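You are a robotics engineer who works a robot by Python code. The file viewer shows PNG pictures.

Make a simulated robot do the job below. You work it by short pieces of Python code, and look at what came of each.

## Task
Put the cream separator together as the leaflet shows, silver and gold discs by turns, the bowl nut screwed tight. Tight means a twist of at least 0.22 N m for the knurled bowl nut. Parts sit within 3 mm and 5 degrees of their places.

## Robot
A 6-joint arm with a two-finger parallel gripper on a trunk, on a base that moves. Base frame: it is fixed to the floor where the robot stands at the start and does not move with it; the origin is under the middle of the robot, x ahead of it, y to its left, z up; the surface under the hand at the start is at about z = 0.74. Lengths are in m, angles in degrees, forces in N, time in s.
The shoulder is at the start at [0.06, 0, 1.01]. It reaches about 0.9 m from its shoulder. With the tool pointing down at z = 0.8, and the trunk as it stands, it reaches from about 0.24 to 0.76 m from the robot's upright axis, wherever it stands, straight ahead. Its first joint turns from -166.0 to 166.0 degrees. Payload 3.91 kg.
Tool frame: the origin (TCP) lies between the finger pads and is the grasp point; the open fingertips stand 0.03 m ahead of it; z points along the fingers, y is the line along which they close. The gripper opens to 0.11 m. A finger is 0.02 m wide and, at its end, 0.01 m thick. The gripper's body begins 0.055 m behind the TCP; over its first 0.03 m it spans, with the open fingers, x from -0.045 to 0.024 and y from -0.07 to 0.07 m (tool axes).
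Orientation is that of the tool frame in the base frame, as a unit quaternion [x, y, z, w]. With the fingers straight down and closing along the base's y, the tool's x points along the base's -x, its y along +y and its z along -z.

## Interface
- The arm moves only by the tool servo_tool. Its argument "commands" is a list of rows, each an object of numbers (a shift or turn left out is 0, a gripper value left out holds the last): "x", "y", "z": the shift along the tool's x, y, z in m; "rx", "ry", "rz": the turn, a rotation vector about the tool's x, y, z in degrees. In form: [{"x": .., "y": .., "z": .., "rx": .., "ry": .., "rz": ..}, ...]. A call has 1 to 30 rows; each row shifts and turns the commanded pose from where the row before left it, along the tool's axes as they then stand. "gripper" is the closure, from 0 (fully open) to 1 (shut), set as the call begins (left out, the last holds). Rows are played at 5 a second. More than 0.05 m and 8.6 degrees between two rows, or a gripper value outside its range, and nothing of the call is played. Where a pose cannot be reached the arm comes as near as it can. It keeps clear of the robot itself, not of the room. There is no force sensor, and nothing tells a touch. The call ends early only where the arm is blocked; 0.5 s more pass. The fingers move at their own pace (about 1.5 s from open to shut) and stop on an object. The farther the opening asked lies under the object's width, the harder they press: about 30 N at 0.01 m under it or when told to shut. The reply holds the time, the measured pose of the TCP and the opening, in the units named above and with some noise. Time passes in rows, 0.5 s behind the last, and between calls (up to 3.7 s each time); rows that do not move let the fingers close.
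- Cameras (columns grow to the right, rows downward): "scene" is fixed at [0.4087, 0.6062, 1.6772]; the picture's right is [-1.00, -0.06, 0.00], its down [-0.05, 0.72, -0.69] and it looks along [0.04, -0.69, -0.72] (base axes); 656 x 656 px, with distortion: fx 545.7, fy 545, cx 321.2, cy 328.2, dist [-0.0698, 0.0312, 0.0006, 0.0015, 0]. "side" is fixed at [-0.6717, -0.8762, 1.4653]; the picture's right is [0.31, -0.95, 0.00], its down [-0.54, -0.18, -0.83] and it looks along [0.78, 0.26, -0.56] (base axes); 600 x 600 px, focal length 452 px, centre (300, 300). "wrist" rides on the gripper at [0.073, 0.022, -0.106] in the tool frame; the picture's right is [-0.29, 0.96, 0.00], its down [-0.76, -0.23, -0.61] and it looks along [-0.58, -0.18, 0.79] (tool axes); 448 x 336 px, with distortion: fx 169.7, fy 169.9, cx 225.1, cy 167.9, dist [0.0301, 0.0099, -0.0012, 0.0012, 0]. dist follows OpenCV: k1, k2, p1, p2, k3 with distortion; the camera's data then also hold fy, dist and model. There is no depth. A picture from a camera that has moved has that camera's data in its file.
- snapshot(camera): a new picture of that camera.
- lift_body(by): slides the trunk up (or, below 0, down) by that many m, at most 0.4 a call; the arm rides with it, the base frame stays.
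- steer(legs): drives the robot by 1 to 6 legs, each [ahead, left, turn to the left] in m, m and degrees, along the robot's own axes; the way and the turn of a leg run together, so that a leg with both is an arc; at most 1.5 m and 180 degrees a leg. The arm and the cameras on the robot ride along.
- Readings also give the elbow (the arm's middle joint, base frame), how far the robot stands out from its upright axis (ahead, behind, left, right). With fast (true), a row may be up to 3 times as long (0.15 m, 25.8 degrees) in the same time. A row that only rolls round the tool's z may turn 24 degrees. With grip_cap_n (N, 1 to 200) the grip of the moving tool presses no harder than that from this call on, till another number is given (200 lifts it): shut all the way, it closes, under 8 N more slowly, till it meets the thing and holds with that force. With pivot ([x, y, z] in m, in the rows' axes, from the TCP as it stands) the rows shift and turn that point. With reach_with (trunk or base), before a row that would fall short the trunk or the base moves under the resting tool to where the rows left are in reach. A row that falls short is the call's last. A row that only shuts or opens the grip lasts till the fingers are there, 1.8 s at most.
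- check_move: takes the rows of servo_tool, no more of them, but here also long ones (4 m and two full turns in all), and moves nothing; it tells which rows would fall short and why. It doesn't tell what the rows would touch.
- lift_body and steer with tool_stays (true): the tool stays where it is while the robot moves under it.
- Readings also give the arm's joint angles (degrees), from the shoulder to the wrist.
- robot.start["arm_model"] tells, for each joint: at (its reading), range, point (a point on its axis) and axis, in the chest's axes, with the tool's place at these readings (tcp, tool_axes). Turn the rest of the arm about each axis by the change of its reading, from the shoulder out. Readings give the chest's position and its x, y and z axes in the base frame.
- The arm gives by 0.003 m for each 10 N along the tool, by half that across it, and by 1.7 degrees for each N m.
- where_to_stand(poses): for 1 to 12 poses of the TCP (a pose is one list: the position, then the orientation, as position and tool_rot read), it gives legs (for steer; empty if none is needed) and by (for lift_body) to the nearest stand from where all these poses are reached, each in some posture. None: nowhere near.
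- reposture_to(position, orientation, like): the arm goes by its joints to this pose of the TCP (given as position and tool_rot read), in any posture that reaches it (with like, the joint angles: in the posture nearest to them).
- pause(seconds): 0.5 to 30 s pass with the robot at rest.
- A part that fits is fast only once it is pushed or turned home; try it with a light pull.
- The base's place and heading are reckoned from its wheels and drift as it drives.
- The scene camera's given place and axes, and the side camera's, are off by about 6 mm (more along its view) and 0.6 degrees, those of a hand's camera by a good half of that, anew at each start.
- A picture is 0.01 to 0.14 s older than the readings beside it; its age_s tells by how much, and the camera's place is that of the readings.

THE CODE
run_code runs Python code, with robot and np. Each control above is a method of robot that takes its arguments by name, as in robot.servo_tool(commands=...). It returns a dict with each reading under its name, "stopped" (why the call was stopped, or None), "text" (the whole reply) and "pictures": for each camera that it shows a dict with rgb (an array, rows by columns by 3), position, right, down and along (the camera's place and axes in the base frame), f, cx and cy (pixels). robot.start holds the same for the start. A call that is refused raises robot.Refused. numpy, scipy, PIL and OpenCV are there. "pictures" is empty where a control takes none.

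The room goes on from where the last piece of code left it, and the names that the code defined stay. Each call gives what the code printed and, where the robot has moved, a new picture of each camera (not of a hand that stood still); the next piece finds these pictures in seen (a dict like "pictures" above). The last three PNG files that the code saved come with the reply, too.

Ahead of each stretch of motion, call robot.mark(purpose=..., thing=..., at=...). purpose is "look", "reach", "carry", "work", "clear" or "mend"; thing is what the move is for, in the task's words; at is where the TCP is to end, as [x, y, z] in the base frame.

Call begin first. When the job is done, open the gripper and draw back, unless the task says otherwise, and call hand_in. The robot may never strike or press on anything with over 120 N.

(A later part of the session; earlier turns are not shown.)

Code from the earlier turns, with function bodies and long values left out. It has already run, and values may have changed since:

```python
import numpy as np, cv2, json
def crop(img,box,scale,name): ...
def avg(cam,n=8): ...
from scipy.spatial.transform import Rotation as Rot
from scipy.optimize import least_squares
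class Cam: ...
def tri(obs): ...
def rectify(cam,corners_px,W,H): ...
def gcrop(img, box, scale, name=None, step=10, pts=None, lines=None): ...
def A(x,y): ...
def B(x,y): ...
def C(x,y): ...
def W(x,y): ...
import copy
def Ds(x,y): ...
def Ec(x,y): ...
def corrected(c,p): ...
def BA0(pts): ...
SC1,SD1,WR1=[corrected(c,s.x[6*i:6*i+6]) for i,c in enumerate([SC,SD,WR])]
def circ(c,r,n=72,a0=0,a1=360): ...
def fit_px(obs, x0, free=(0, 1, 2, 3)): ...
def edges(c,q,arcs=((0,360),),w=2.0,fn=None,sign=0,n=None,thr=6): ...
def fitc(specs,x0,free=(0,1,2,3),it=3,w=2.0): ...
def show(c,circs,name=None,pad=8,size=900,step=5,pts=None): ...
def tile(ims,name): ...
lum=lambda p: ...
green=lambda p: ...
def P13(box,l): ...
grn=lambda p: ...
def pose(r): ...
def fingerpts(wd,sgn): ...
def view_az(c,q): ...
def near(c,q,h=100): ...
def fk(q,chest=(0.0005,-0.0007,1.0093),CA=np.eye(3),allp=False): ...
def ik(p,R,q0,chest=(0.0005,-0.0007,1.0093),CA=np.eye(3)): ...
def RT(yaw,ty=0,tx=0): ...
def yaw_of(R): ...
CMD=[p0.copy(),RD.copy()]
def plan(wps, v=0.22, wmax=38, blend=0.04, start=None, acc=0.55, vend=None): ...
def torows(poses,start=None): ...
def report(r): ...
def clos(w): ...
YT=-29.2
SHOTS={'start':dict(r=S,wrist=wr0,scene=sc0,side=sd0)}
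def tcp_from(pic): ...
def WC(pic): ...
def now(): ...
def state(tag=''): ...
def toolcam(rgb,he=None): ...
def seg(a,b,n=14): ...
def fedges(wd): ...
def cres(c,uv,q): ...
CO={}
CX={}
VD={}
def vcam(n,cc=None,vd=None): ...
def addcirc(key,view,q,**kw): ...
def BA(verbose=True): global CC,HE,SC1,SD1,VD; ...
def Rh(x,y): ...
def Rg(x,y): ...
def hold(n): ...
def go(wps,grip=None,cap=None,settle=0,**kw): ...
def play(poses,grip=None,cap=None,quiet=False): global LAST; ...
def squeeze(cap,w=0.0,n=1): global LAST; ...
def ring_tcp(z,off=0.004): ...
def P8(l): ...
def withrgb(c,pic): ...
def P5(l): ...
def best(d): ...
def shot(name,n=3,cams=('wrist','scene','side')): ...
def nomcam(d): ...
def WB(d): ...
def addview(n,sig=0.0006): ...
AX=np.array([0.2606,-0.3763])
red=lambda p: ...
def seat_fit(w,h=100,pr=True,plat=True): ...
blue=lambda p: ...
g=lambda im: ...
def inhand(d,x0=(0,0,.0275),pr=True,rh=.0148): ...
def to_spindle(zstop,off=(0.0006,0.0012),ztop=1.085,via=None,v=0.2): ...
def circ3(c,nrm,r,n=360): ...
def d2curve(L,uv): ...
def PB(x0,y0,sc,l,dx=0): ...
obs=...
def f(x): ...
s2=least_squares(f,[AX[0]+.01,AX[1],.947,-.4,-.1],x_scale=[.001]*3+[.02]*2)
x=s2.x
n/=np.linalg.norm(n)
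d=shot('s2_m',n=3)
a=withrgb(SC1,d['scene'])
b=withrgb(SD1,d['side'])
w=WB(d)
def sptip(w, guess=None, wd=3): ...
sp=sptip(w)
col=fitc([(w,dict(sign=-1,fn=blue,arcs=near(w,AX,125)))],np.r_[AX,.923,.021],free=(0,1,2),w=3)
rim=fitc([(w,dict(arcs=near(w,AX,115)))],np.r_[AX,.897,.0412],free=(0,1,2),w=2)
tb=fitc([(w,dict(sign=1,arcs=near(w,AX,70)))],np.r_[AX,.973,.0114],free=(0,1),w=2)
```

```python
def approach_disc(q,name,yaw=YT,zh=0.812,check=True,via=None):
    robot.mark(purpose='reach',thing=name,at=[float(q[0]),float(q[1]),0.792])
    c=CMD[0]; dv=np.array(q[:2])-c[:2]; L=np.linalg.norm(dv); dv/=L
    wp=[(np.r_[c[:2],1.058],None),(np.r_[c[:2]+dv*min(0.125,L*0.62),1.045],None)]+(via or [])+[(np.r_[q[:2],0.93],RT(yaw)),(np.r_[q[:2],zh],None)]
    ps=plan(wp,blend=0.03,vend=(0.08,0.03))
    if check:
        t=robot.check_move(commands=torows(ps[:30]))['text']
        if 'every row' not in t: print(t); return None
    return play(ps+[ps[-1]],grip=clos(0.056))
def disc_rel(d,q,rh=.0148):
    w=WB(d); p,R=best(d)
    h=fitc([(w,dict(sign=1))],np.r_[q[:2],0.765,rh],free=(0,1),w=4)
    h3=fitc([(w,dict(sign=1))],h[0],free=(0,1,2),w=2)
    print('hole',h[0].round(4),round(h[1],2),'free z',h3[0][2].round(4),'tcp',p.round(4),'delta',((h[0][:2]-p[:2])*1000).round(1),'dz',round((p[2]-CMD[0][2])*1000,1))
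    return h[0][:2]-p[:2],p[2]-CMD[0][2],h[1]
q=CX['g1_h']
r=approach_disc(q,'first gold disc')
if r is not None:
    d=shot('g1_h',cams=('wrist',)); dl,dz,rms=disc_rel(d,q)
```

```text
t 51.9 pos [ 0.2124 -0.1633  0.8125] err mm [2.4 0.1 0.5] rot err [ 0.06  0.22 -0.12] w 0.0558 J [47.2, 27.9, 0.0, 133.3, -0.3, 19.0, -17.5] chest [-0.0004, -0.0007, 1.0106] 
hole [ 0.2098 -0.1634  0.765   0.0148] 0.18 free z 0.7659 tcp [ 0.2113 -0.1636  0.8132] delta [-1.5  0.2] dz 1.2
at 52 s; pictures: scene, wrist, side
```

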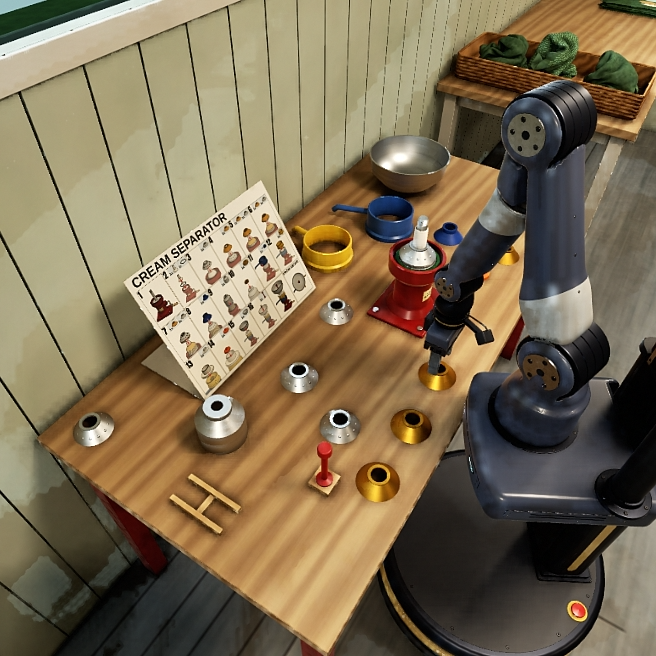

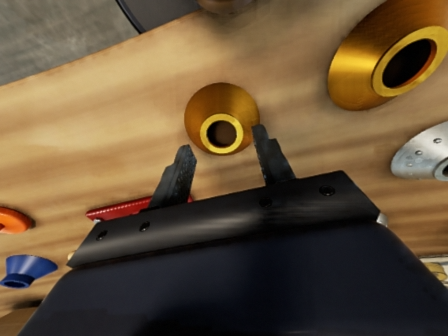

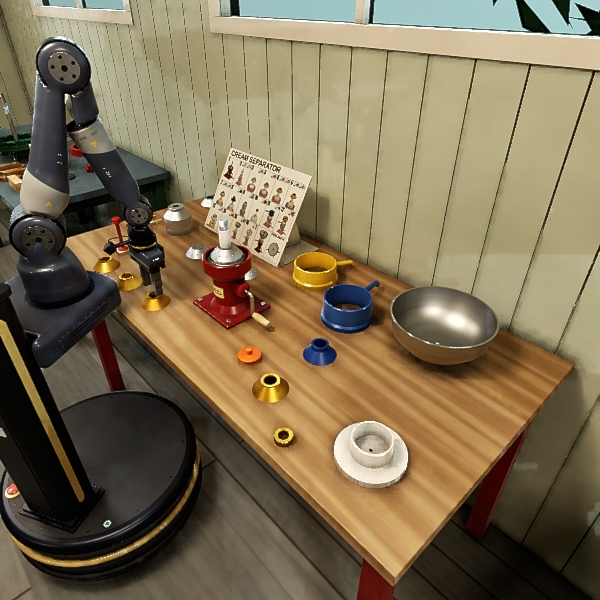

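```python
def grasp_disc(dl,dz,name,cap=9,z=0.7925):
    r=go([(np.r_[CMD[0][:2]+dl,z-0.5*dz],None)],v=0.05,grip=clos(0.050))
    r=squeeze(cap)
    robot.mark(purpose='carry',thing=name,at=[float(AX[0]),float(AX[1]),0.96])
    return r
r=grasp_disc(dl,dz,'first gold disc')
d=shot('g1_g',cams=('wrist',)); tc,h,rim=inhand(d)
def carry_disc(zstop=1.043,off=(0.0009,0.0016),ztop=1.085,v=0.2):
    a=np.r_[AX+off,0]; c=CMD[0].copy(); dirv=(c[:2]-a[:2]); L=np.linalg.norm(dirv); dirv/=L
    pre=[(c+[0,0,z],CMD[1].copy()) for z in (0.002,0.005,0.011)]
    wp=[(c+[0,0,0.10],None),(np.r_[a[:2]+dirv*min(0.125,0.6*L),ztop-0.008],RT(YT)),(a+[0,0,ztop],None),(a+[0,0,zstop],None)]
    return pre+plan(wp,v=v,blend=0.035,vend=(0.055,ztop-zstop+0.01),start=pre[-1],acc=0.35)
if 0.039<r['gripper_width']<0.046:
    ps=carry_disc(); print(len(ps))
    r=play(ps+[ps[-1]])
    d=shot('g1_p',cams=('wrist',)); tc,h,rim=inhand(d); p,R=best(d)
    gcrop(g(tc.rgb),(170,70,280,185),6,'a.png',step=10,lines=[tc.proj(circ(h[:3],h[3],24)),tc.proj(circ([0,0,p[2]-.9996],.0092,24))])
```

```text
t 52.9 pos [ 0.2105 -0.1634  0.7916] err mm [ 2.1 -0.2 -0.3] rot err [ 0.2   0.3  -0.12] w 0.0498 J [47.6, 33.4, 0.0, 133.4, -0.5, 13.4, -17.7] chest [-0.0004, -0.0008, 1.0105] 
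t 53.8 pos [ 0.2099 -0.1647  0.7932] err mm [ 1.5 -1.5  1.3] rot err [-0.03 -0.11 -0.12] w 0.0434 J [47.8, 32.8, 0.0, 133.7, 0.5, 13.3, -18.9] chest [-0.0006, -0.0009, 1.0106] 
hole [ 0.6 -0.  27.8 14.8] 0.19 rim [ 0.4 -0.2 53.8 41.2] 0.22
21
t 58.4 pos [ 0.2611 -0.3759  1.0442] err mm [-0.4 -1.2  1.2] rot err [-0.06 -0.22 -0.12] w 0.0383 J [61.9, 21.7, 0.0, 82.3, 0.2, 75.9, -32.6] chest [-0.0005, -0.0011, 1.0105] 
hole [ 1.5  0.1 28.4 14.8] 0.19 rim [ 0.5  0.1 54.4 41.2] 0.33
at 58 s; pictures: scene, wrist, side, a.png
```

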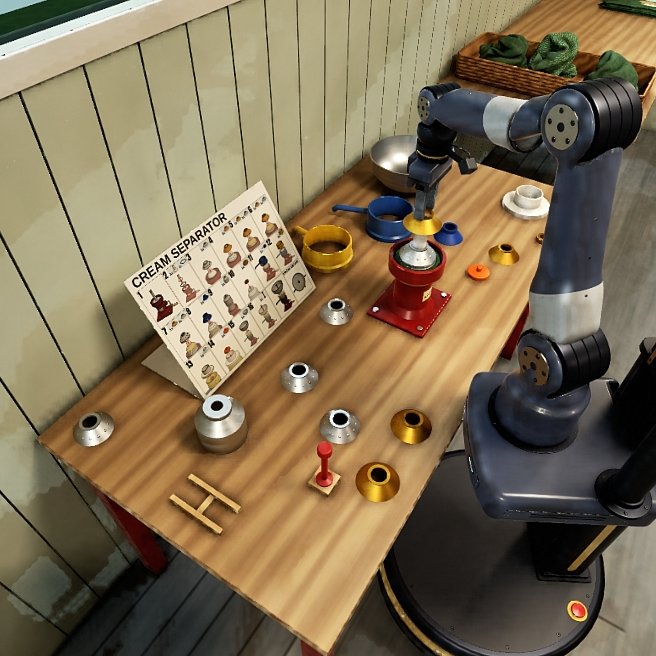

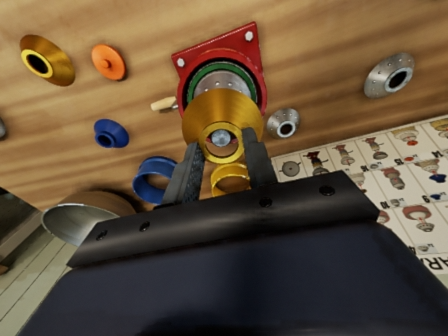

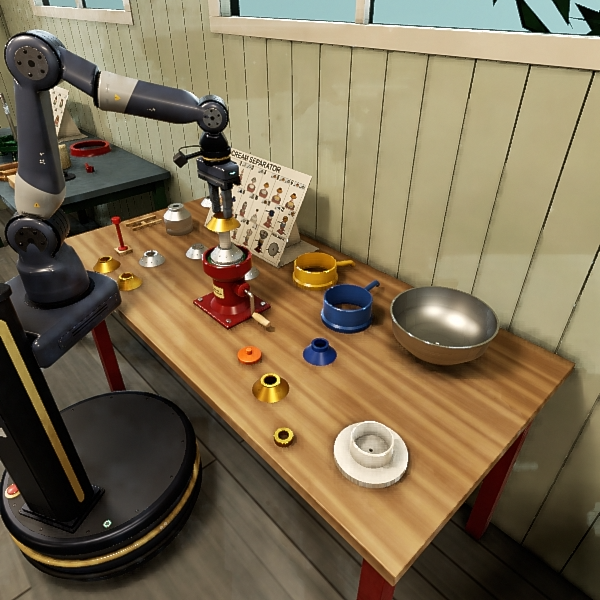

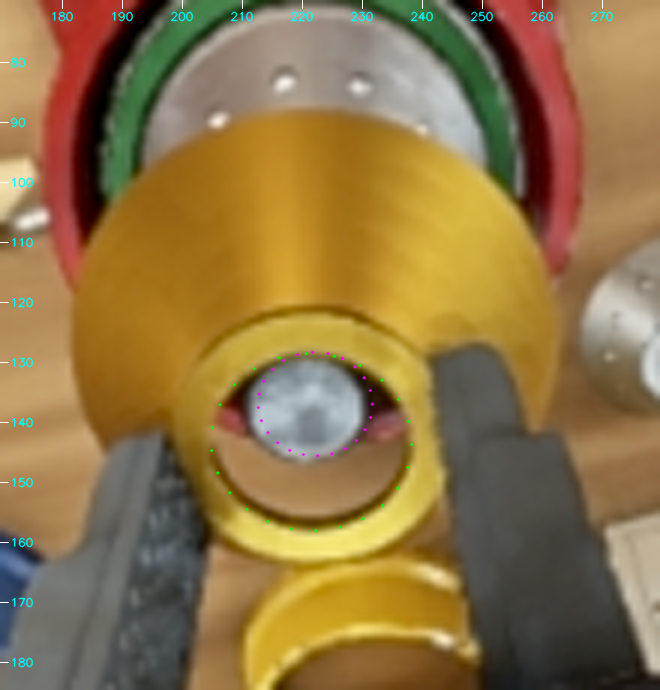

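```python
def tip_tool(d,wd=4,arcs=((0,360),)):
    tc=toolcam(d['wrist']['rgb']); p,R=best(d); g0=R.T@(np.r_[AX,.9996]-p)
    f_=lambda P:P[:,2]*1.5-P[:,0]
    q=fitc([(tc,dict(sign=-1,fn=f_,arcs=arcs))],np.r_[g0,.0094],free=(0,1),w=wd)
    print('tip in tool',(q[0]*1000).round(1),round(q[1],2),len(q[2][0][1]),'predicted',(g0*1000).round(1))
    return q[0][:3]
def hub_tool(d,z=0.0285):
    tc=toolcam(d['wrist']['rgb'])
    h=fitc([(tc,dict(fn=None))],[0,0,z,.0149],free=(0,1),w=3); print('hub',(h[0]*1000).round(1),round(h[1],2)); return h[0][:3]
tp=tip_tool(d); hb=hub_tool(d)
p,R=best(d); corr=R@np.r_[(tp-hb)[:2],0]; print(corr)
r=go([(CMD[0]+corr*[1,1,0]+[0,0,-0.006],None),(np.r_[(CMD[0]+corr)[:2],1.012],None)],v=0.04)
d=shot('g1_p2',cams=('wrist',)); tc=toolcam(d['wrist']['rgb']); tp=tip_tool(d)
gcrop(g(tc.rgb),(185,105,260,175),10,'a.png',step=10,lines=[tc.proj(circ(hb,.0149,24)),tc.proj(circ(tp,.0094,24)),tc.proj(circ(tp+[0,0,.0272],.0114,24))])
```

```text
tip in tool [-0.4 -1.7 44.6  9.4] 0.35 72 predicted [ 0.4 -0.7 44.6]
hub [ 1.4  0.1 28.5 14.9] 0.4
[ 7.03871779e-04 -2.49734085e-03  2.50563066e-06]
t 59.9 pos [ 0.2592 -0.3773  1.013 ] err mm [-3.  -0.1  1. ] rot err [-0.06 -0.22 -0.12] w 0.0383 J [62.1, 23.6, 0.0, 85.3, 0.2, 70.9, -32.9] chest [-0.0005, -0.0011, 1.0105] 
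tip in tool [-1.5  0.2 13.7  9.4] 0.34 72 predicted [-0.1  1.7 13.7]
at 60 s; pictures: scene, wrist, side, a.png
```

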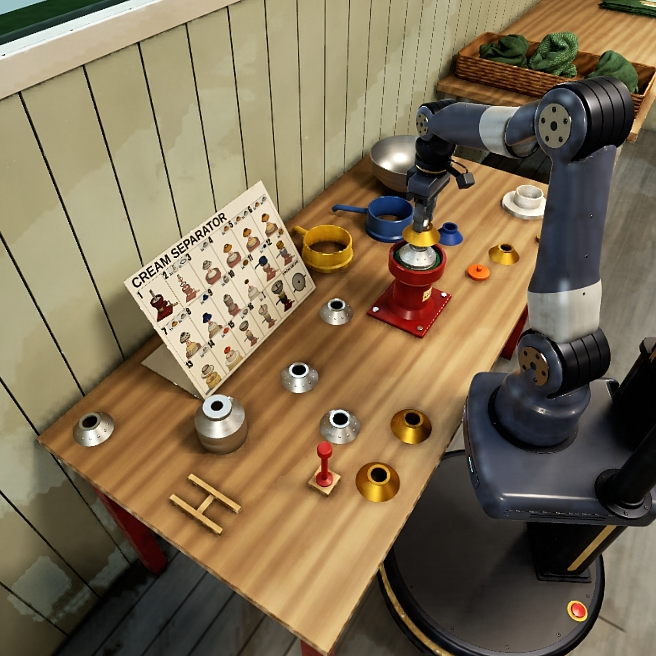

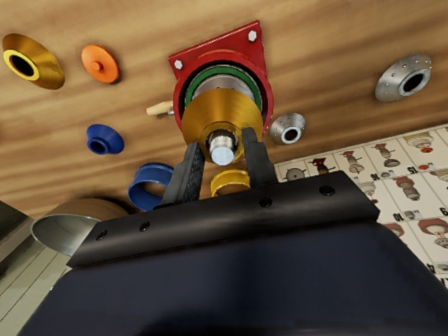

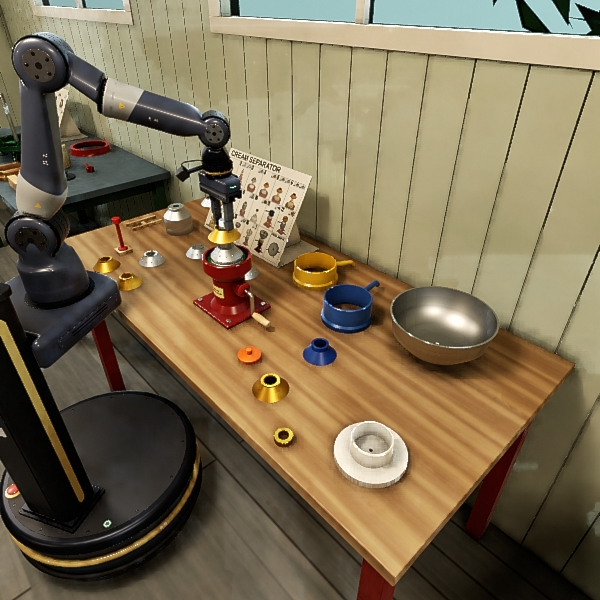

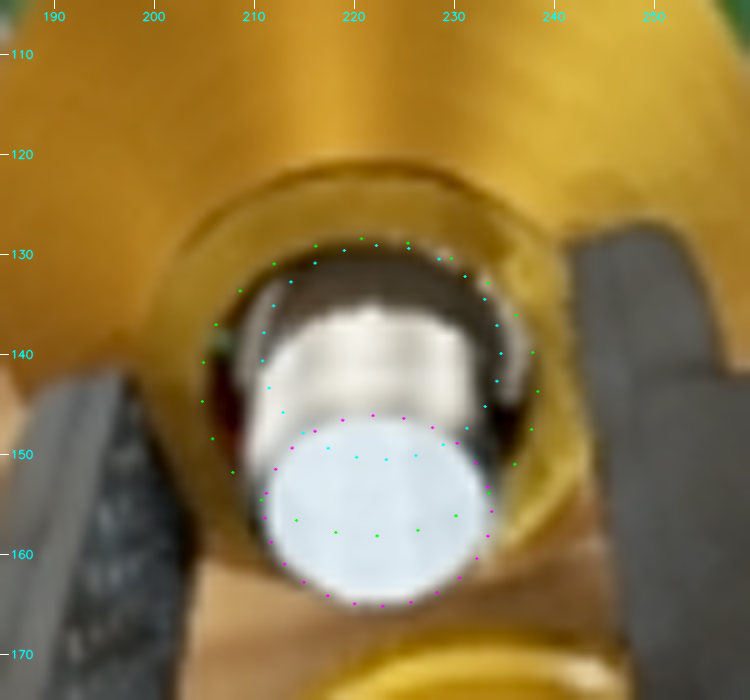

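```python
d=shot('g1_p2',n=6)
a=withrgb(SC1,d['scene']); b=withrgb(SD1,d['side']); w=WB(d); p,R=best(d)
yel=lambda P:P[:,0]*.5+P[:,1]*.5-P[:,2]
rc=p+R@(hb+[0,0,.026]); print('rim by wrist',(rc-np.r_[(p+R@tp)[:2],0]).round(4))
fa=fitc([(a,dict(fn=yel,sign=-1,arcs=near(a,AX,110)))],np.r_[rc,.0412],free=(0,2),w=2.5); print((fa[0]-np.r_[AX,0,0]).round(4),fa[1])
fb=fitc([(b,dict(fn=yel,sign=-1,arcs=near(b,AX,100)))],np.r_[rc,.0412],free=(1,2),w=2.5); print((fb[0]-np.r_[AX,0,0]).round(4),fb[1])
fab=fitc([(c,dict(fn=yel,sign=-1,arcs=near(c,AX,105))) for c in(a,b)],np.r_[rc,.0412],free=(0,1,2),w=2.5); print((fab[0]-np.r_[AX,0,0]).round(4),fab[1])
fs=fitc([(c,dict(sign=-1,arcs=near(c,AX,100))) for c in(a,b)],np.r_[AX,.901,.0412],free=(0,1,2),w=2); print('seated silver',(fs[0]-np.r_[AX,0,0]).round(4),fs[1])
tile([show(c,[fab[0],fs[0]],size=560,pad=5) for c in(a,b)],'a.png')
```

```text
rim by wrist [-0.0024  0.0014  0.9588]
[-8.00e-04 -6.00e-04  9.55e-01  4.12e-02] 0.13570265571594856
[-1.900e-03  6.000e-04  9.547e-01  4.120e-02] 0.6163563487216738
[-1.000e-03 -5.000e-04  9.549e-01  4.120e-02] 0.4772891925188956
seated silver [ 2.000e-04 -4.000e-04  9.008e-01  4.120e-02] 0.2719434357130091
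at 60 s; pictures: a.png
```

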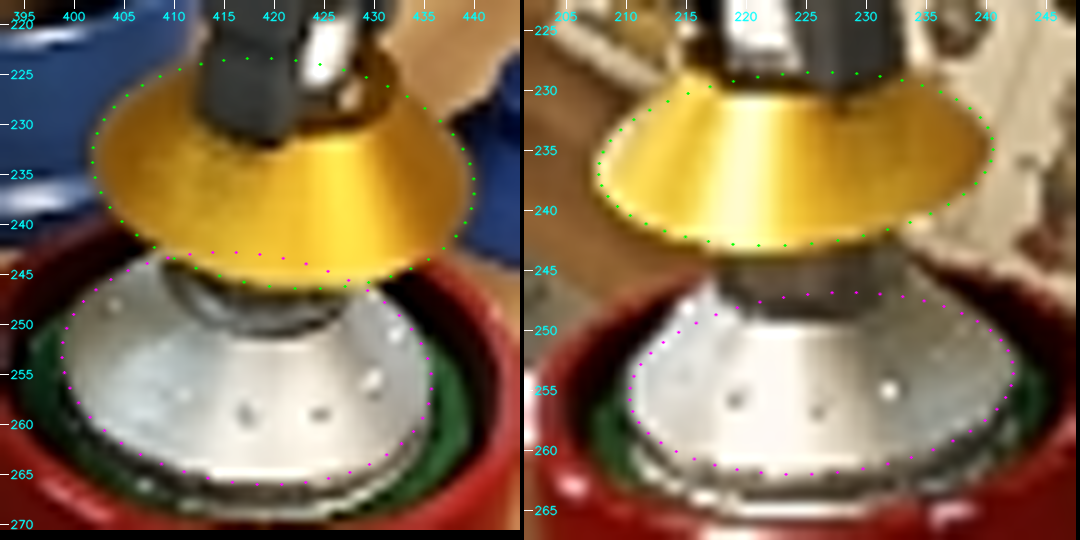

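```python
tipf=lambda P:P[:,2]*1.5-P[:,0]
org=lambda P:P[:,0]-P[:,1]*1.1
# replace hand-picked circles by edge fits and add the views over the spindle
for n in('dist_p','s2_m','g1_p','g1_p2','ring_r'): addview(n,0.001)
CO['hin']=[];CO['sptop']=[o for o in CO['sptop'] if o[0]=='ring_p']
for v,hh in(('start',170),('dist_p',110),('s2_m',140),('g1_p',100),('g1_p2',110)):
    addcirc('hin',v,np.r_[AX,.9005,.056],sign=1,fn=red,arcs=near(vcam(v),AX,hh),w=2.5)
addcirc('hin','ring_r',np.r_[AX,.9005,.056],sign=1,fn=red,arcs=((90,230),),w=3)
for v in('s2_m','g1_p2'): addcirc('sptop',v,np.r_[AX+[0.0005,-0.001],.9996,.0093],sign=-1,fn=tipf,w=4)
CO['sptop'].append(('ring_r',P5([(132,465),(150,397),(190,362),(243,349),(297,365),(342,408),(361,470),(347,530),(305,572),(250,585),(190,565),(148,520)])))
for v in('dist_p','s2_m','g1_p','g1_p2'):
    for k in('g4_h','s1_h','s4_h'):
        c=vcam(v); u=c.proj(CX[k][:3])[0]
        if 14<u[0]<436 and u[1]>14: addcirc(k,v,CX[k],sign=1,w=2.5)
addcirc('g4_h','ring_r',CX['g4_h'],sign=1,w=2.5)
import time; t0=time.time(); BA(); print(time.time()-t0)
for k in('hin','sptop','plat','g4_h','s1_h','s4_h','s3_h','g2_h','g3_h'): print(k,CX[k].round(4))
for n in('dist_p','s2_m','g1_p','g1_p2','ring_r'):
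    print(n,'true-cmd',((best(SHOTS[n])[0]+VD[n]-SHOTS[n].get('cmd',[np.zeros(3)])[0])*1000).round(1))
```

```text
hin start [ 0.2599 -0.3761  0.9005  0.0563] 0.2 65
hin dist_p [ 0.2599 -0.3779  0.9005  0.0564] 0.12 43
hin s2_m [ 0.2602 -0.3768  0.9005  0.0564] 0.23 52
hin g1_p [ 0.2606 -0.3776  0.9005  0.0566] 0.16 39
hin g1_p2 [ 0.2605 -0.3781  0.9005  0.0567] 0.17 41
hin ring_r [ 0.26   -0.3767  0.9005  0.0568] 0.15 28
sptop s2_m [ 0.2608 -0.3771  0.9996  0.0091] 0.2 69
sptop g1_p2 [ 0.261  -0.3783  0.9996  0.0092] 0.3 72
g4_h dist_p [-0.0058 -0.5961  0.7651  0.0146] 0.11 72
s1_h dist_p [ 0.4377 -0.3444  0.7643  0.0139] 0.15 72
s4_h dist_p [ 0.5076 -0.1399  0.7649  0.014 ] 0.29 72
s1_h s2_m [ 0.4381 -0.3438  0.7643  0.0141] 0.13 72
s4_h s2_m [ 0.5072 -0.1395  0.7649  0.0135] 0.44 72
g4_h g1_p [-0.0054 -0.5962  0.7651  0.0147] 0.15 72
s1_h g1_p [ 0.4389 -0.3446  0.7643  0.0143] 0.08 72
s4_h g1_p [ 0.5083 -0.1396  0.7649  0.0137] 0.44 72
g4_h g1_p2 [-0.0058 -0.5973  0.7651  0.0147] 0.14 72
s1_h g1_p2 [ 0.4389 -0.3449  0.7643  0.0143] 0.12 72
s4_h g1_p2 [ 0.508  -0.1401  0.7649  0.0135] 0.5 72
g4_h ring_r [-0.0072 -0.595   0.7651  0.0145] 0.11 72
[0.18 0.08 0.06] [-2.  -6.1 13.3]
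[-0.17 -0.23 -0.08] [1.8 0.4 4.1]
[-0.04 -0.06 -0.11] [ 2.3 -1.4  0.8]
cost 149.644272568859 4235 {'start': [-0.0, -0.1, 0.0], 'ring_h': [-0.2, -0.9, 0.2], 'ring_g': [0.0, -0.9, 0.0], 'ring_p': [0.1, -0.4, 0.2], 'dist_h': [-0.3, 0.4, -0.4], 's2_h': [0.4, 0.1, -0.5], 'dist_p': [0.2, 1.2, 0.3], 's2_m': [-0.0, 0.5, 0.4], 'g1_p': [-0.4, 0.9, -0.0], 'g1_p2': [-0.1, 1.5, -0.3], 'ring_r': [0.6, -0.1, -0.2]}
fingers [[-0.0, -0.2], [0.7, 0.1], [-0.5, -0.2], [0.1, 0.6]]
44.2571702003479
hin [ 0.2602 -0.3766  0.9001  0.0566]
sptop [ 0.2605 -0.3764  1.0002  0.0091]
plat [ 0.2604 -0.3767  0.8932  0.0416]
g4_h [-0.0053 -0.5944  0.7661  0.0145]
s1_h [ 0.4382 -0.3433  0.7648  0.0142]
s4_h [ 0.5085 -0.1383  0.7646  0.0139]
s3_h [ 0.4157 -0.0193  0.7651  0.0148]
g2_h [ 0.2726 -0.0287  0.7655  0.0148]
g3_h [0.34   0.0986 0.7654 0.0147]
dist_p true-cmd [-0.5 -1.7  0.5]
s2_m true-cmd [-0.2  0.2  1.5]
g1_p true-cmd [-0.7 -0.3  1.2]
g1_p2 true-cmd [-2.6  0.9  1. ]
ring_r true-cmd [ 272.8 -383.7  936.2]
at 60 s; pictures: none, as the robot has not moved
```

```python
AX=np.array([0.2604,-0.3765]); ZTIP=1.0001
def locate(d,extra=(),hin=110,tip=True,pr=True,keys=('g4_h','s1_h')):
    # refine the hand camera's place against known circles; returns camera, TCP and axes
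    w=WB(d); p,R=best(d); obs=[]
    def add(q,**kw):
        try:
            kw.setdefault('w',3); f_=fitc([(w,kw)],q,free=(0,1),w=kw['w'])
            if f_[1]<0.6: obs.append((q,f_[2][0][1]))
        except Exception as e: pass
    if hin: add(CX['hin'],sign=1,fn=red,arcs=near(w,AX,hin))
    if tip: add(CX['sptop'],sign=-1,fn=tipf,w=4)
    for k in keys:
        u=w.proj(CX[k][:3])[0]
        if 14<u[0]<436 and 14<u[1]<180: add(CX[k],sign=1)
    for q,kw in extra: add(q,**kw)
    def mk(x):
        c=copy.copy(w); c.pos=w.pos+x[:3]; c.R=w.R@Rot.from_rotvec(x[3:]).as_matrix().T; return c
    def f(x):
        c=mk(x); return np.concatenate([cres(c,uv,q)/(0.2*np.sqrt(len(uv)/4)) for q,uv in obs]+[x[:3]/.0012,x[3:]/np.radians(.12)])
    x=least_squares(f,np.zeros(6),x_scale=.001,loss='soft_l1').x
    c=mk(x); R2=Rot.from_rotvec(x[3:]).as_matrix()@R; p2=c.pos+R2@(R.T@(p-w.pos))
    if pr: print('locate n',len(obs),'shift',(x[:3]*1000).round(1),np.degrees(x[3:]).round(2),'tcp-axis',((p2[:2]-AX)*1000).round(1),'z',p2[2].round(4),'true-cmd',((p2-d['cmd'][0])*1000).round(1))
    return c,p2,R2
def disc5(d,arcs_h=((0,360),),pr=True,x0=(0,0,.0285)):
    tc=toolcam(d['wrist']['rgb'])
    h=fitc([(tc,dict(arcs=arcs_h))],[*x0,.0149],free=(0,1),w=3)
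    rim=fitc([(tc,dict(arcs=((-72,68),)))],[h[0][0],h[0][1],x0[2]+.026,.0412],free=(0,1),w=3)
    O=[(0,.0149,h[2][0][1]),(.026,.0412,rim[2][0][1])]
    def f(x):
        n=np.array([x[3],x[4],1.]); n/=np.linalg.norm(n)
        return np.concatenate([d2curve(tc.proj(circ3(x[:3]+n*hh,n,r_,720)),uv)/(0.15*np.sqrt(len(uv)/4)) for hh,r_,uv in O]+[[(x[2]-x0[2])/.0008,x[1]/.0003]])
    x=least_squares(f,[*h[0][:3],0,0],x_scale=[.001]*3+[.02]*2,loss='soft_l1',diff_step=None).x
    if pr: print('disc in hand',(x[:3]*1000).round(1),'tilt',np.degrees(x[3:]).round(1),'rms',round(h[1],2),round(rim[1],2))
    return x
for n in('s2_g','s2_l','g1_g','g1_p'): x=disc5(SHOTS[n])
hub=x[:3]+np.array([x[3],x[4],1])*0.004
c,p,R=locate(SHOTS['g1_p2']); off=(p+R@hub)[:2]-AX; print('hub off',off*1000)
r=go([(np.r_[CMD[0][:2]-off,1.009],None)],v=0.02,settle=1)
d=shot('g1_p3',cams=('wrist',)); c,p,R=locate(d); off=(p+R@hub)[:2]-AX; print('hub off',off*1000,(p+R@hub)[2])
tc=toolcam(d['wrist']['rgb']); tp=R.T@(np.r_[AX,ZTIP]-p)
gcrop(g(tc.rgb),(185,105,260,175),8,'a.png',step=10,lines=[tc.proj(circ(x[:3],.0149,24)),tc.proj(circ(tp,.0092,24)),tc.proj(circ(tp+[0,0,.0275],.0114,24))])
```

```text
disc in hand [-0.1 -0.2 29.3] tilt [0.7 0. ] rms 0.23 0.2
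disc in hand [-0.  -0.1 29.2] tilt [0.3 0.2] rms 0.18 0.16
disc in hand [ 0.3 -0.2 28.4] tilt [ 0.2 -0.4] rms 0.19 0.18
disc in hand [ 0.6 -0.1 30.1] tilt [-0.7 -0.1] rms 0.39 0.4
locate n 3 shift [ 0.1  1.2 -0.4] [ 0.05  0.05 -0.04] tcp-axis [-0.7  0.1] z 1.0128 true-cmd [-2.5  0.8  0.8]
hub off [-1.20730699  0.22677655]
t 60.4 pos [ 0.2638 -0.3791  1.0087] err mm [ 0.4 -1.7 -0.3] rot err [-0.06 -0.22 -0.23] w 0.0383 J [61.8, 24.1, 0.0, 85.3, 0.2, 70.5, -32.5] chest [-0.0004, -0.0011, 1.0105] 
locate n 3 shift [-0.5  1.2  0.6] [-0.05  0.02  0.01] tcp-axis [ 2.2 -0.7] z 1.0103 true-cmd [-0.8  0.2  1.3]
hub off [ 1.78009892 -0.55237247] 0.9762636371903974
at 60 s; pictures: scene, wrist, side, a.png
```

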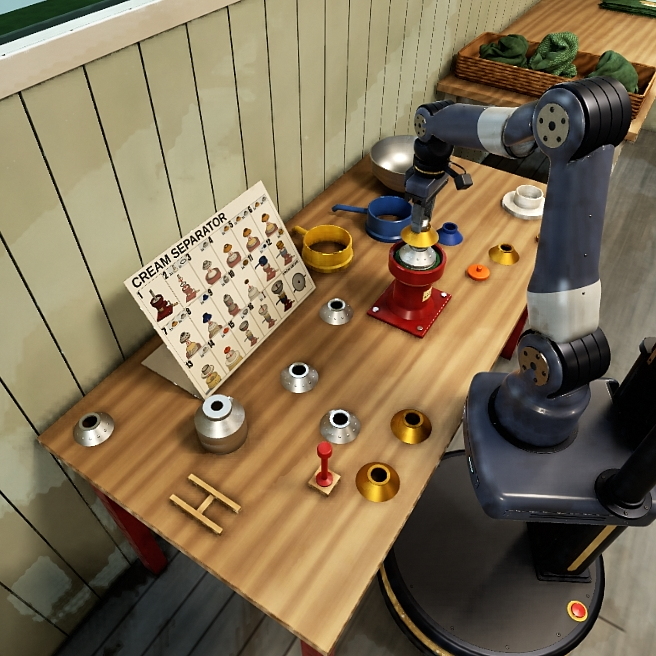

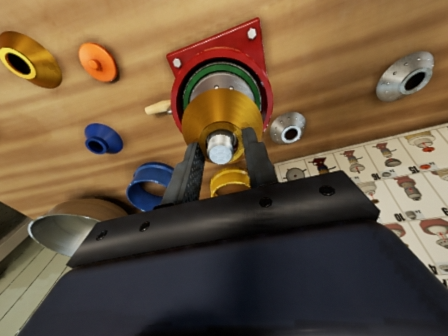

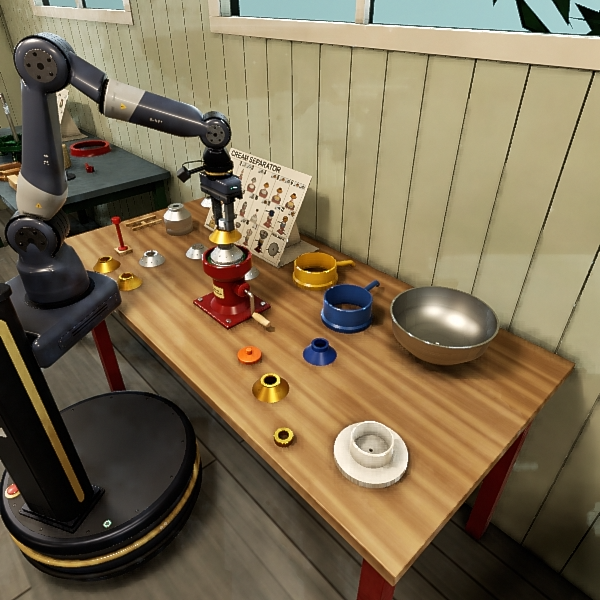

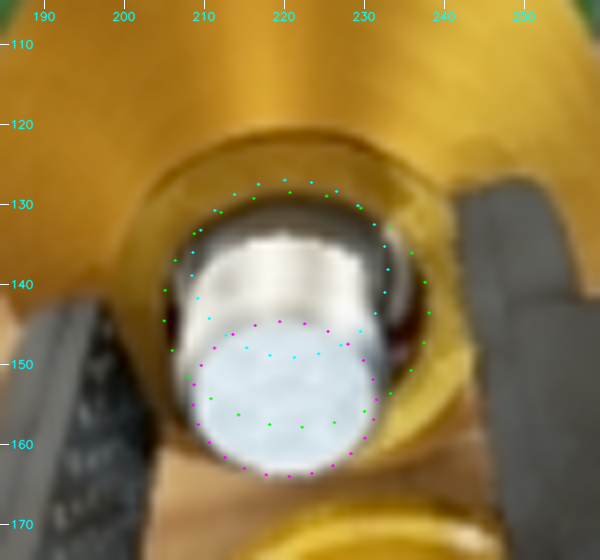

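```python
for n,dd in SHOTS.items():
    if 'cmd' not in dd: continue
    r_=dd['r']; q,_=ik(*dd['cmd'],r_['joint angles'],np.array([0.0005,-0.0007,1.0093]))
    qj=np.array(r_['joint angles']); p1=pose(r_)[0]; p2=tcp_from(dd['wrist'])[0]; p3=fk(qj,np.array(r_['chest position']),np.array(r_['chest axes']).T)[0]
    tr=''
    if n in('dist_p','dist_p2','dist_d','s2_p','s2_m','g1_p','g1_p2','g1_p3'):
        tr=((locate(dd,tip=n in('s2_m','g1_p2','g1_p3'),pr=False,hin=85)[1]-dd['cmd'][0])*1000).round(1)
    print(n,r_['t'],'dq',(qj-q).round(1)[[0,1,3,4,5,6]],'rd',((p1-dd['cmd'][0])*1000).round(1),'cam',((p2-dd['cmd'][0])*1000).round(1),'fk',((p3-dd['cmd'][0])*1000).round(1),'true',tr,'age',dd['wrist']['age_s'])
```

```text
dist_h 22.6 dq [ 0.3  0.  -0.2  0.1  0.3 -0.3] rd [ 1.4 -0.8  1.4] cam [ 0.6 -2.2  1.9] fk [ 1.2 -0.7  1.9] true  age 0.118
dist_g 25.6 dq [ 0.1  0.  -0.2 -0.1  0.2  0. ] rd [0.5 0.5 0.8] cam [ 0.5 -0.9  0.2] fk [1.4 0.6 1.6] true  age 0.115
dist_p 30.4 dq [ 0.1  0.3 -0.4 -0.1  0.   0. ] rd [-0.6 -3.6  0.5] cam [-0.1 -2.3  0.1] fk [-1.4 -2.8 -0.1] true [-0.7 -1.5  0.7] age 0.094
dist_p2 31.3 dq [ 0.3 -0.1  0.1  0.  -0.4 -0.2] rd [-1.8 -2.5  0.2] cam [-1.8 -1.1  1.8] fk [-2.5 -2.2 -0.1] true [-1.5 -0.7  1.3] age 0.093
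dist_d 33.3 dq [ 0.   0.1 -0.3 -0.1  0.1  0.1] rd [-0.4 -1.8  0.3] cam [-1.5 -0.7  1.8] fk [-1.4 -1.8  0.8] true [-0.8 -0.9  0.9] age 0.108
s2_h 37.6 dq [ 0.3  0.  -0.2 -0.2  0.3  0.1] rd [ 1.1 -1.1  0.2] cam [-0.7 -1.4  0.4] fk [-0.9 -1.7  0.5] true  age 0.104
s2_g 41.4 dq [ 0.1 -0.4 -0.1 -0.3  0.3  0.3] rd [0.4 0.9 3. ] cam [ 0.7 -0.1  3.1] fk [0.9 0.4 4.6] true  age 0.1
s2_l 42.4 dq [ 0.   0.1  0.  -0.3 -0.1  0.4] rd [-0.9  0.1 -0.1] cam [-0.5 -0.7 -0. ] fk [0.2 1.2 1.3] true  age 0.099
s2_p 46.9 dq [ 0.1  0.2 -0.3 -0.2  0.2  0.2] rd [-0.8 -2.2  0.6] cam [-2.  -1.3  0.3] fk [-1.2 -1.9 -0.1] true [-0.9 -0.9  0.6] age 0.112
s2_m 49.0 dq [ 0.   0.  -0.2 -0.2  0.2  0.3] rd [-0.1  0.3  0.7] cam [ 0.3 -0.9  1.8] fk [-0.7 -0.4  0.7] true [-0.3  0.1  1.3] age 0.11
g1_h 51.9 dq [-0.2  0.  -0.5 -0.3  0.6  0.8] rd [2.4 0.1 0.5] cam [0.8 0.4 1.4] fk [ 0.8 -1.   1.7] true  age 0.091
g1_g 53.8 dq [ 0.1 -0.2 -0.2  0.5  0.3 -0.4] rd [ 1.5 -1.5  1.3] cam [ 1.2 -1.1  3.4] fk [ 0.3 -1.7  2.4] true  age 0.089
g1_p 58.4 dq [ 0.2  0.1 -0.2  0.2  0.  -0.1] rd [-0.4 -1.2  1.2] cam [ 0.1 -0.8  0.9] fk [-0.9 -1.6  1.5] true [-0.6 -0.3  1.2] age 0.118
g1_p2 59.9 dq [ 0.3 -0.2  0.1  0.2 -0.1 -0.3] rd [-3.  -0.1  1. ] cam [-2.2 -0.5  1. ] fk [-2.3 -1.   1.9] true [-2.5  0.8  0.9] age 0.1
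g1_p3 60.4 dq [ 0.1  0.  -0.1  0.2 -0.1  0. ] rd [ 0.4 -1.7 -0.3] cam [-0.2 -0.   1.4] fk [-0.8 -0.9  1.1] true [-0.7  0.3  1.4] age 0.116
at 60 s; pictures: none, as the robot has not moved
```

```python
def ease_on(off,z0=1.0078,z1=0.997):
    xy=CMD[0][:2]-off; R_=CMD[1]
    zs=[z0,z0]+list(np.arange(z0-0.002,z1-0.0001,-0.002))
    return [(np.r_[xy,z],R_.copy()) for z in zs]
r=play(ease_on(off))
d=shot('g1_p4',cams=('wrist',)); c,p,R=locate(d); off=(p+R@hub)[:2]-AX; print('hub off',off*1000,(p+R@hub)[2])
tc=toolcam(d['wrist']['rgb']); tp=R.T@(np.r_[AX,ZTIP]-p)
gcrop(g(tc.rgb),(175,80,270,180),6,'a.png',step=10,lines=[tc.proj(circ(x[:3],.0149,24)),tc.proj(circ(x[:3]+[0,0,.026],.0412,24))])
```

```text
t 62.1 pos [ 0.2608 -0.3783  0.9995] err mm [-0.8 -1.4  1.7] rot err [-0.06 -0.22 -0.12] w 0.0383 J [62.1, 24.7, 0.0, 86.6, 0.2, 68.6, -32.8] chest [-0.0004, -0.0011, 1.0105] 
locate n 3 shift [ 0.3  0.8 -0.2] [-0.03  0.05 -0.02] tcp-axis [ 0.3 -0.6] z 0.9989 true-cmd [-0.9 -0.3  1.1]
hub off [-0.13103584 -0.49056483] 0.9648210997959521
at 62 s; pictures: scene, wrist, side, a.png
```

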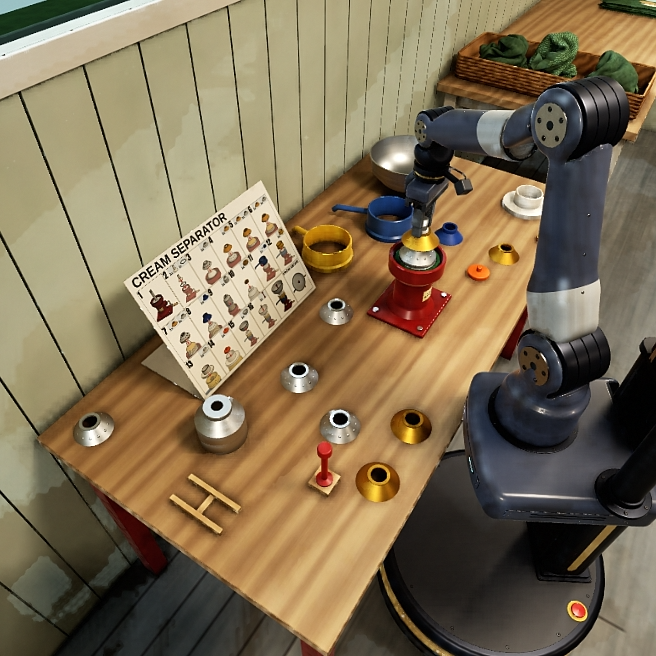

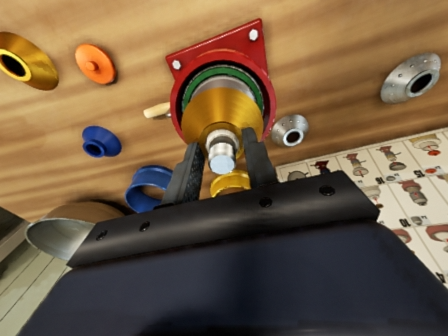

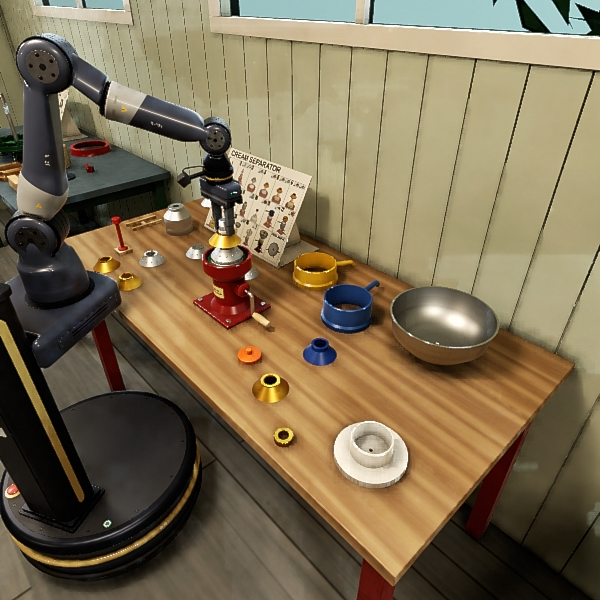

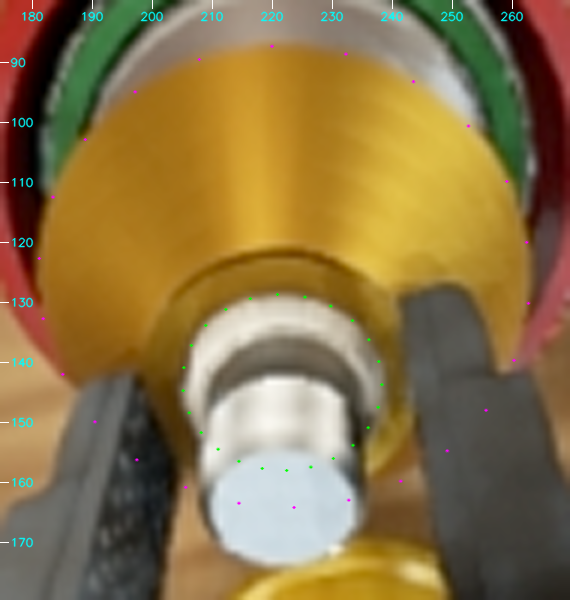

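```python
def stack_top(d,z0,pr=True):
    c,p,R=locate(d,hin=135,pr=pr)
    rim=fitc([(c,dict(arcs=near(c,AX,110)))],np.r_[AX,z0-.026,.0412],free=(2,),w=2)
    col=fitc([(c,dict(arcs=near(c,AX,120)))],np.r_[AX,z0,.021],free=(2,),w=1.5)
    if pr: print('rim z',rim[0][2].round(4),round(rim[1],2),'collar z',col[0][2].round(4),round(col[1],2))
    return c,rim[0],col[0]
def set_down(z,name,zt):
    r=go([(np.r_[CMD[0][:2],z],None)],v=0.05)
    robot.mark(purpose='clear',thing=name,at=[float(AX[0]),float(AX[1]),1.058])
    squeeze(9,0.056)
    d=shot('rel'); c,rim,col=stack_top(d,zt)
    a=withrgb(SC1,d['scene']); b=withrgb(SD1,d['side'])
    tile([gcrop(g(c.rgb),(165,70,280,200),4,step=10,lines=[c.proj(circ(q[:3],q[3],16)) for q in(rim,col)]),gcrop(a.rgb,(388,215,452,280),8,step=10),gcrop(b.rgb,(200,220,252,272),10,step=10)],'a.png')
    return d
d=set_down(0.9625,'first gold disc',0.932)
```

```text
t 63.3 pos [ 0.2605 -0.3785  0.9617] err mm [-1.1 -1.6 -0.8] rot err [-0.06 -0.22 -0.12] w 0.0386 J [62.2, 27.5, 0.0, 89.4, 0.2, 63.0, -32.9] chest [-0.0005, -0.001, 1.0106] 
t 63.9 pos [ 0.2608 -0.3789  0.9613] err mm [-0.8 -2.  -1.2] rot err [ 0.08 -0.14 -0.12] w 0.0565 J [62.2, 27.6, 0.0, 89.4, 0.2, 63.0, -32.9] chest [-0.0004, -0.0011, 1.0105] 
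locate n 2 shift [0.2 0.3 0.2] [-0.   -0.04 -0.03] tcp-axis [ 0.2 -1.7] z 0.9623 true-cmd [-1.1 -1.3 -0.2]
rim z 0.9099 0.76 collar z 0.9341 0.89
at 64 s; pictures: scene, wrist, side, a.png
```

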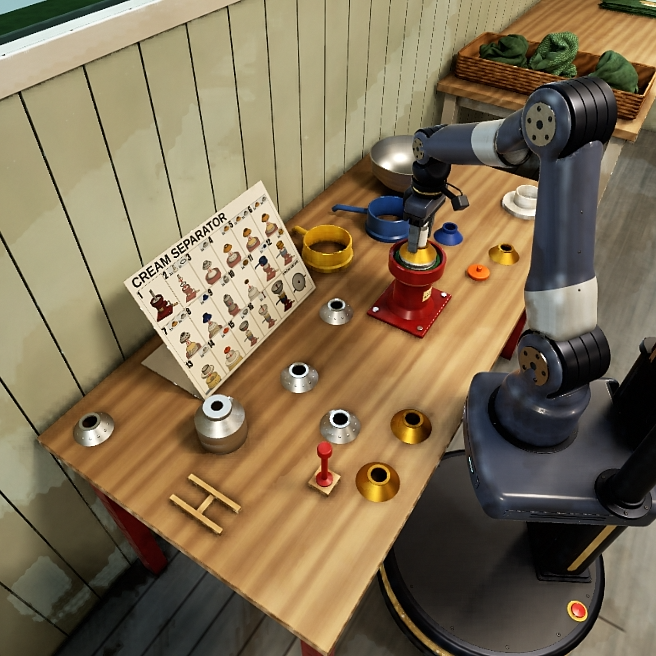

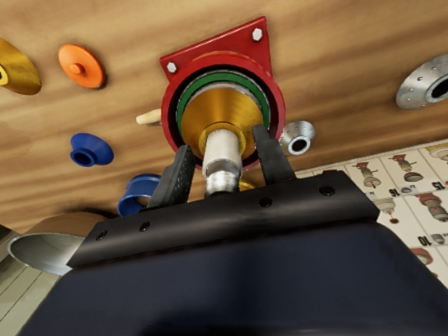

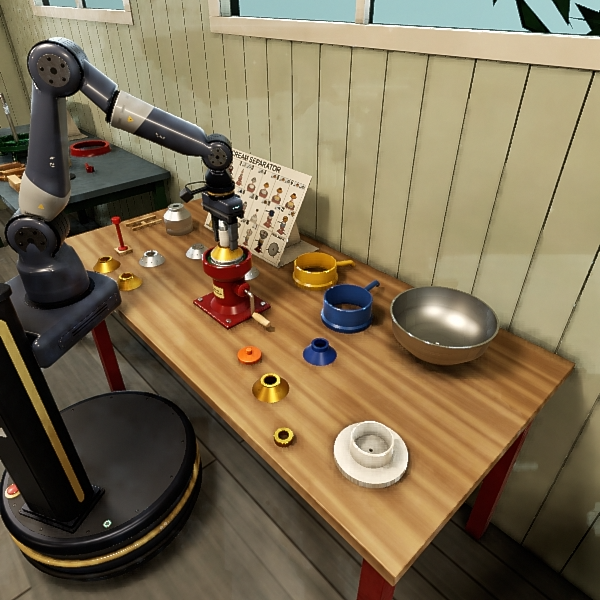

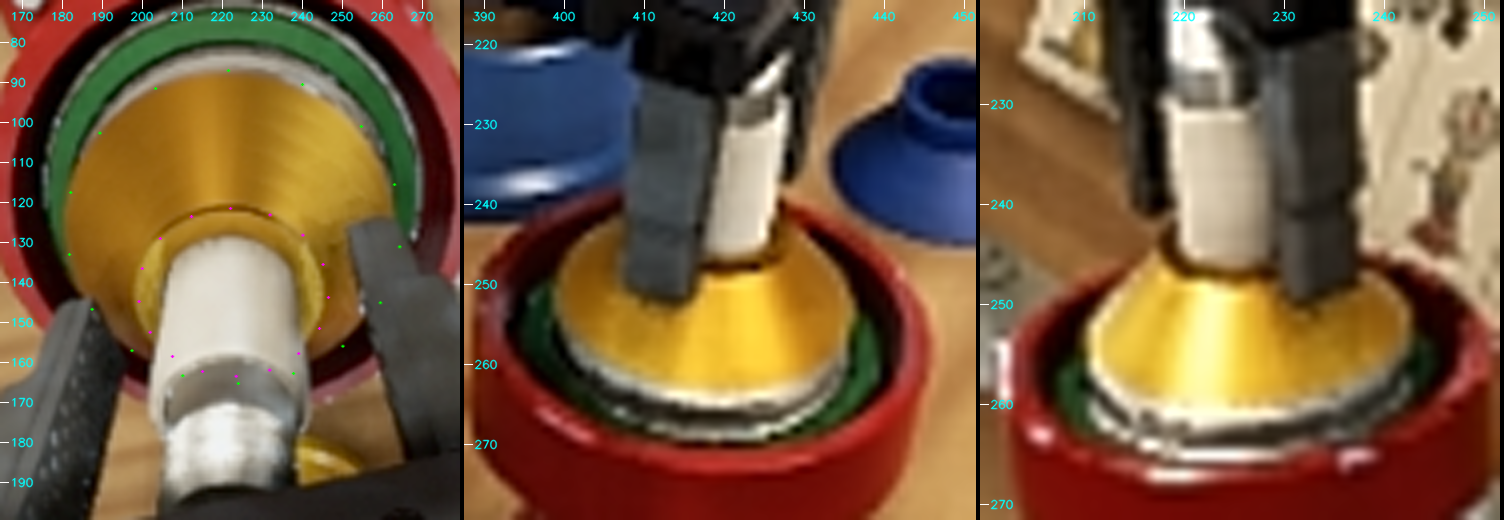

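```python
def tube_off(d,name=None):
    c,p,R=locate(d,hin=135,pr=False,tip=False)
    m=fitc([(c,dict(sign=1,arcs=near(c,AX,95)))],np.r_[AX,.9727,.0114],free=(0,1),w=3)
    m2=fitc([(c,dict(sign=1,arcs=near(c,AX,95)))],m[0],free=(0,1,2),w=2)
    print('tube off',((m[0][:2]-AX)*1000).round(1),round(m[1],2),'free z',((m2[0][:2]-AX)*1000).round(1),m2[0][2].round(4),round(m2[1],2))
    if name: return show(c,[m[0],np.r_[m[0][:3],.014]],size=400,pad=10,pts=m[2][0][1])
ims=[tube_off(SHOTS[n],1) for n in('s2_m','g1_p4','rel')]; tile(ims,'a.png')
q=CX['s3_h']
r=approach_disc(q,'second silver disc',check=False)
d=shot('s3_h',cams=('wrist',)); dl,dz,rms=disc_rel(d,q)
```

```text
tube off [0.3 0.5] 0.5 free z [-0.5  1.5] 0.9753 0.52
tube off [ 0.3 -0.5] 0.27 free z [-0.8  0.6] 0.976 0.22
tube off [-0.5 -0.7] 0.69 free z [-0.8 -0.3] 0.9732 0.67
t 68.3 pos [ 0.4147 -0.0214  0.8113] err mm [-1.  -2.1 -0.7] rot err [-0.06 -0.22 -0.23] w 0.0565 J [3.4, 37.5, 0.0, 109.8, 0.0, 32.5, 25.9] chest [0.0001, -0.0003, 1.0105] 
hole [ 0.4157 -0.0201  0.765   0.0148] 0.12 free z 0.7648 tcp [ 0.4148 -0.0212  0.8128] delta [0.9 1.1] dz 0.8
at 68 s; pictures: scene, wrist, side, a.png
```

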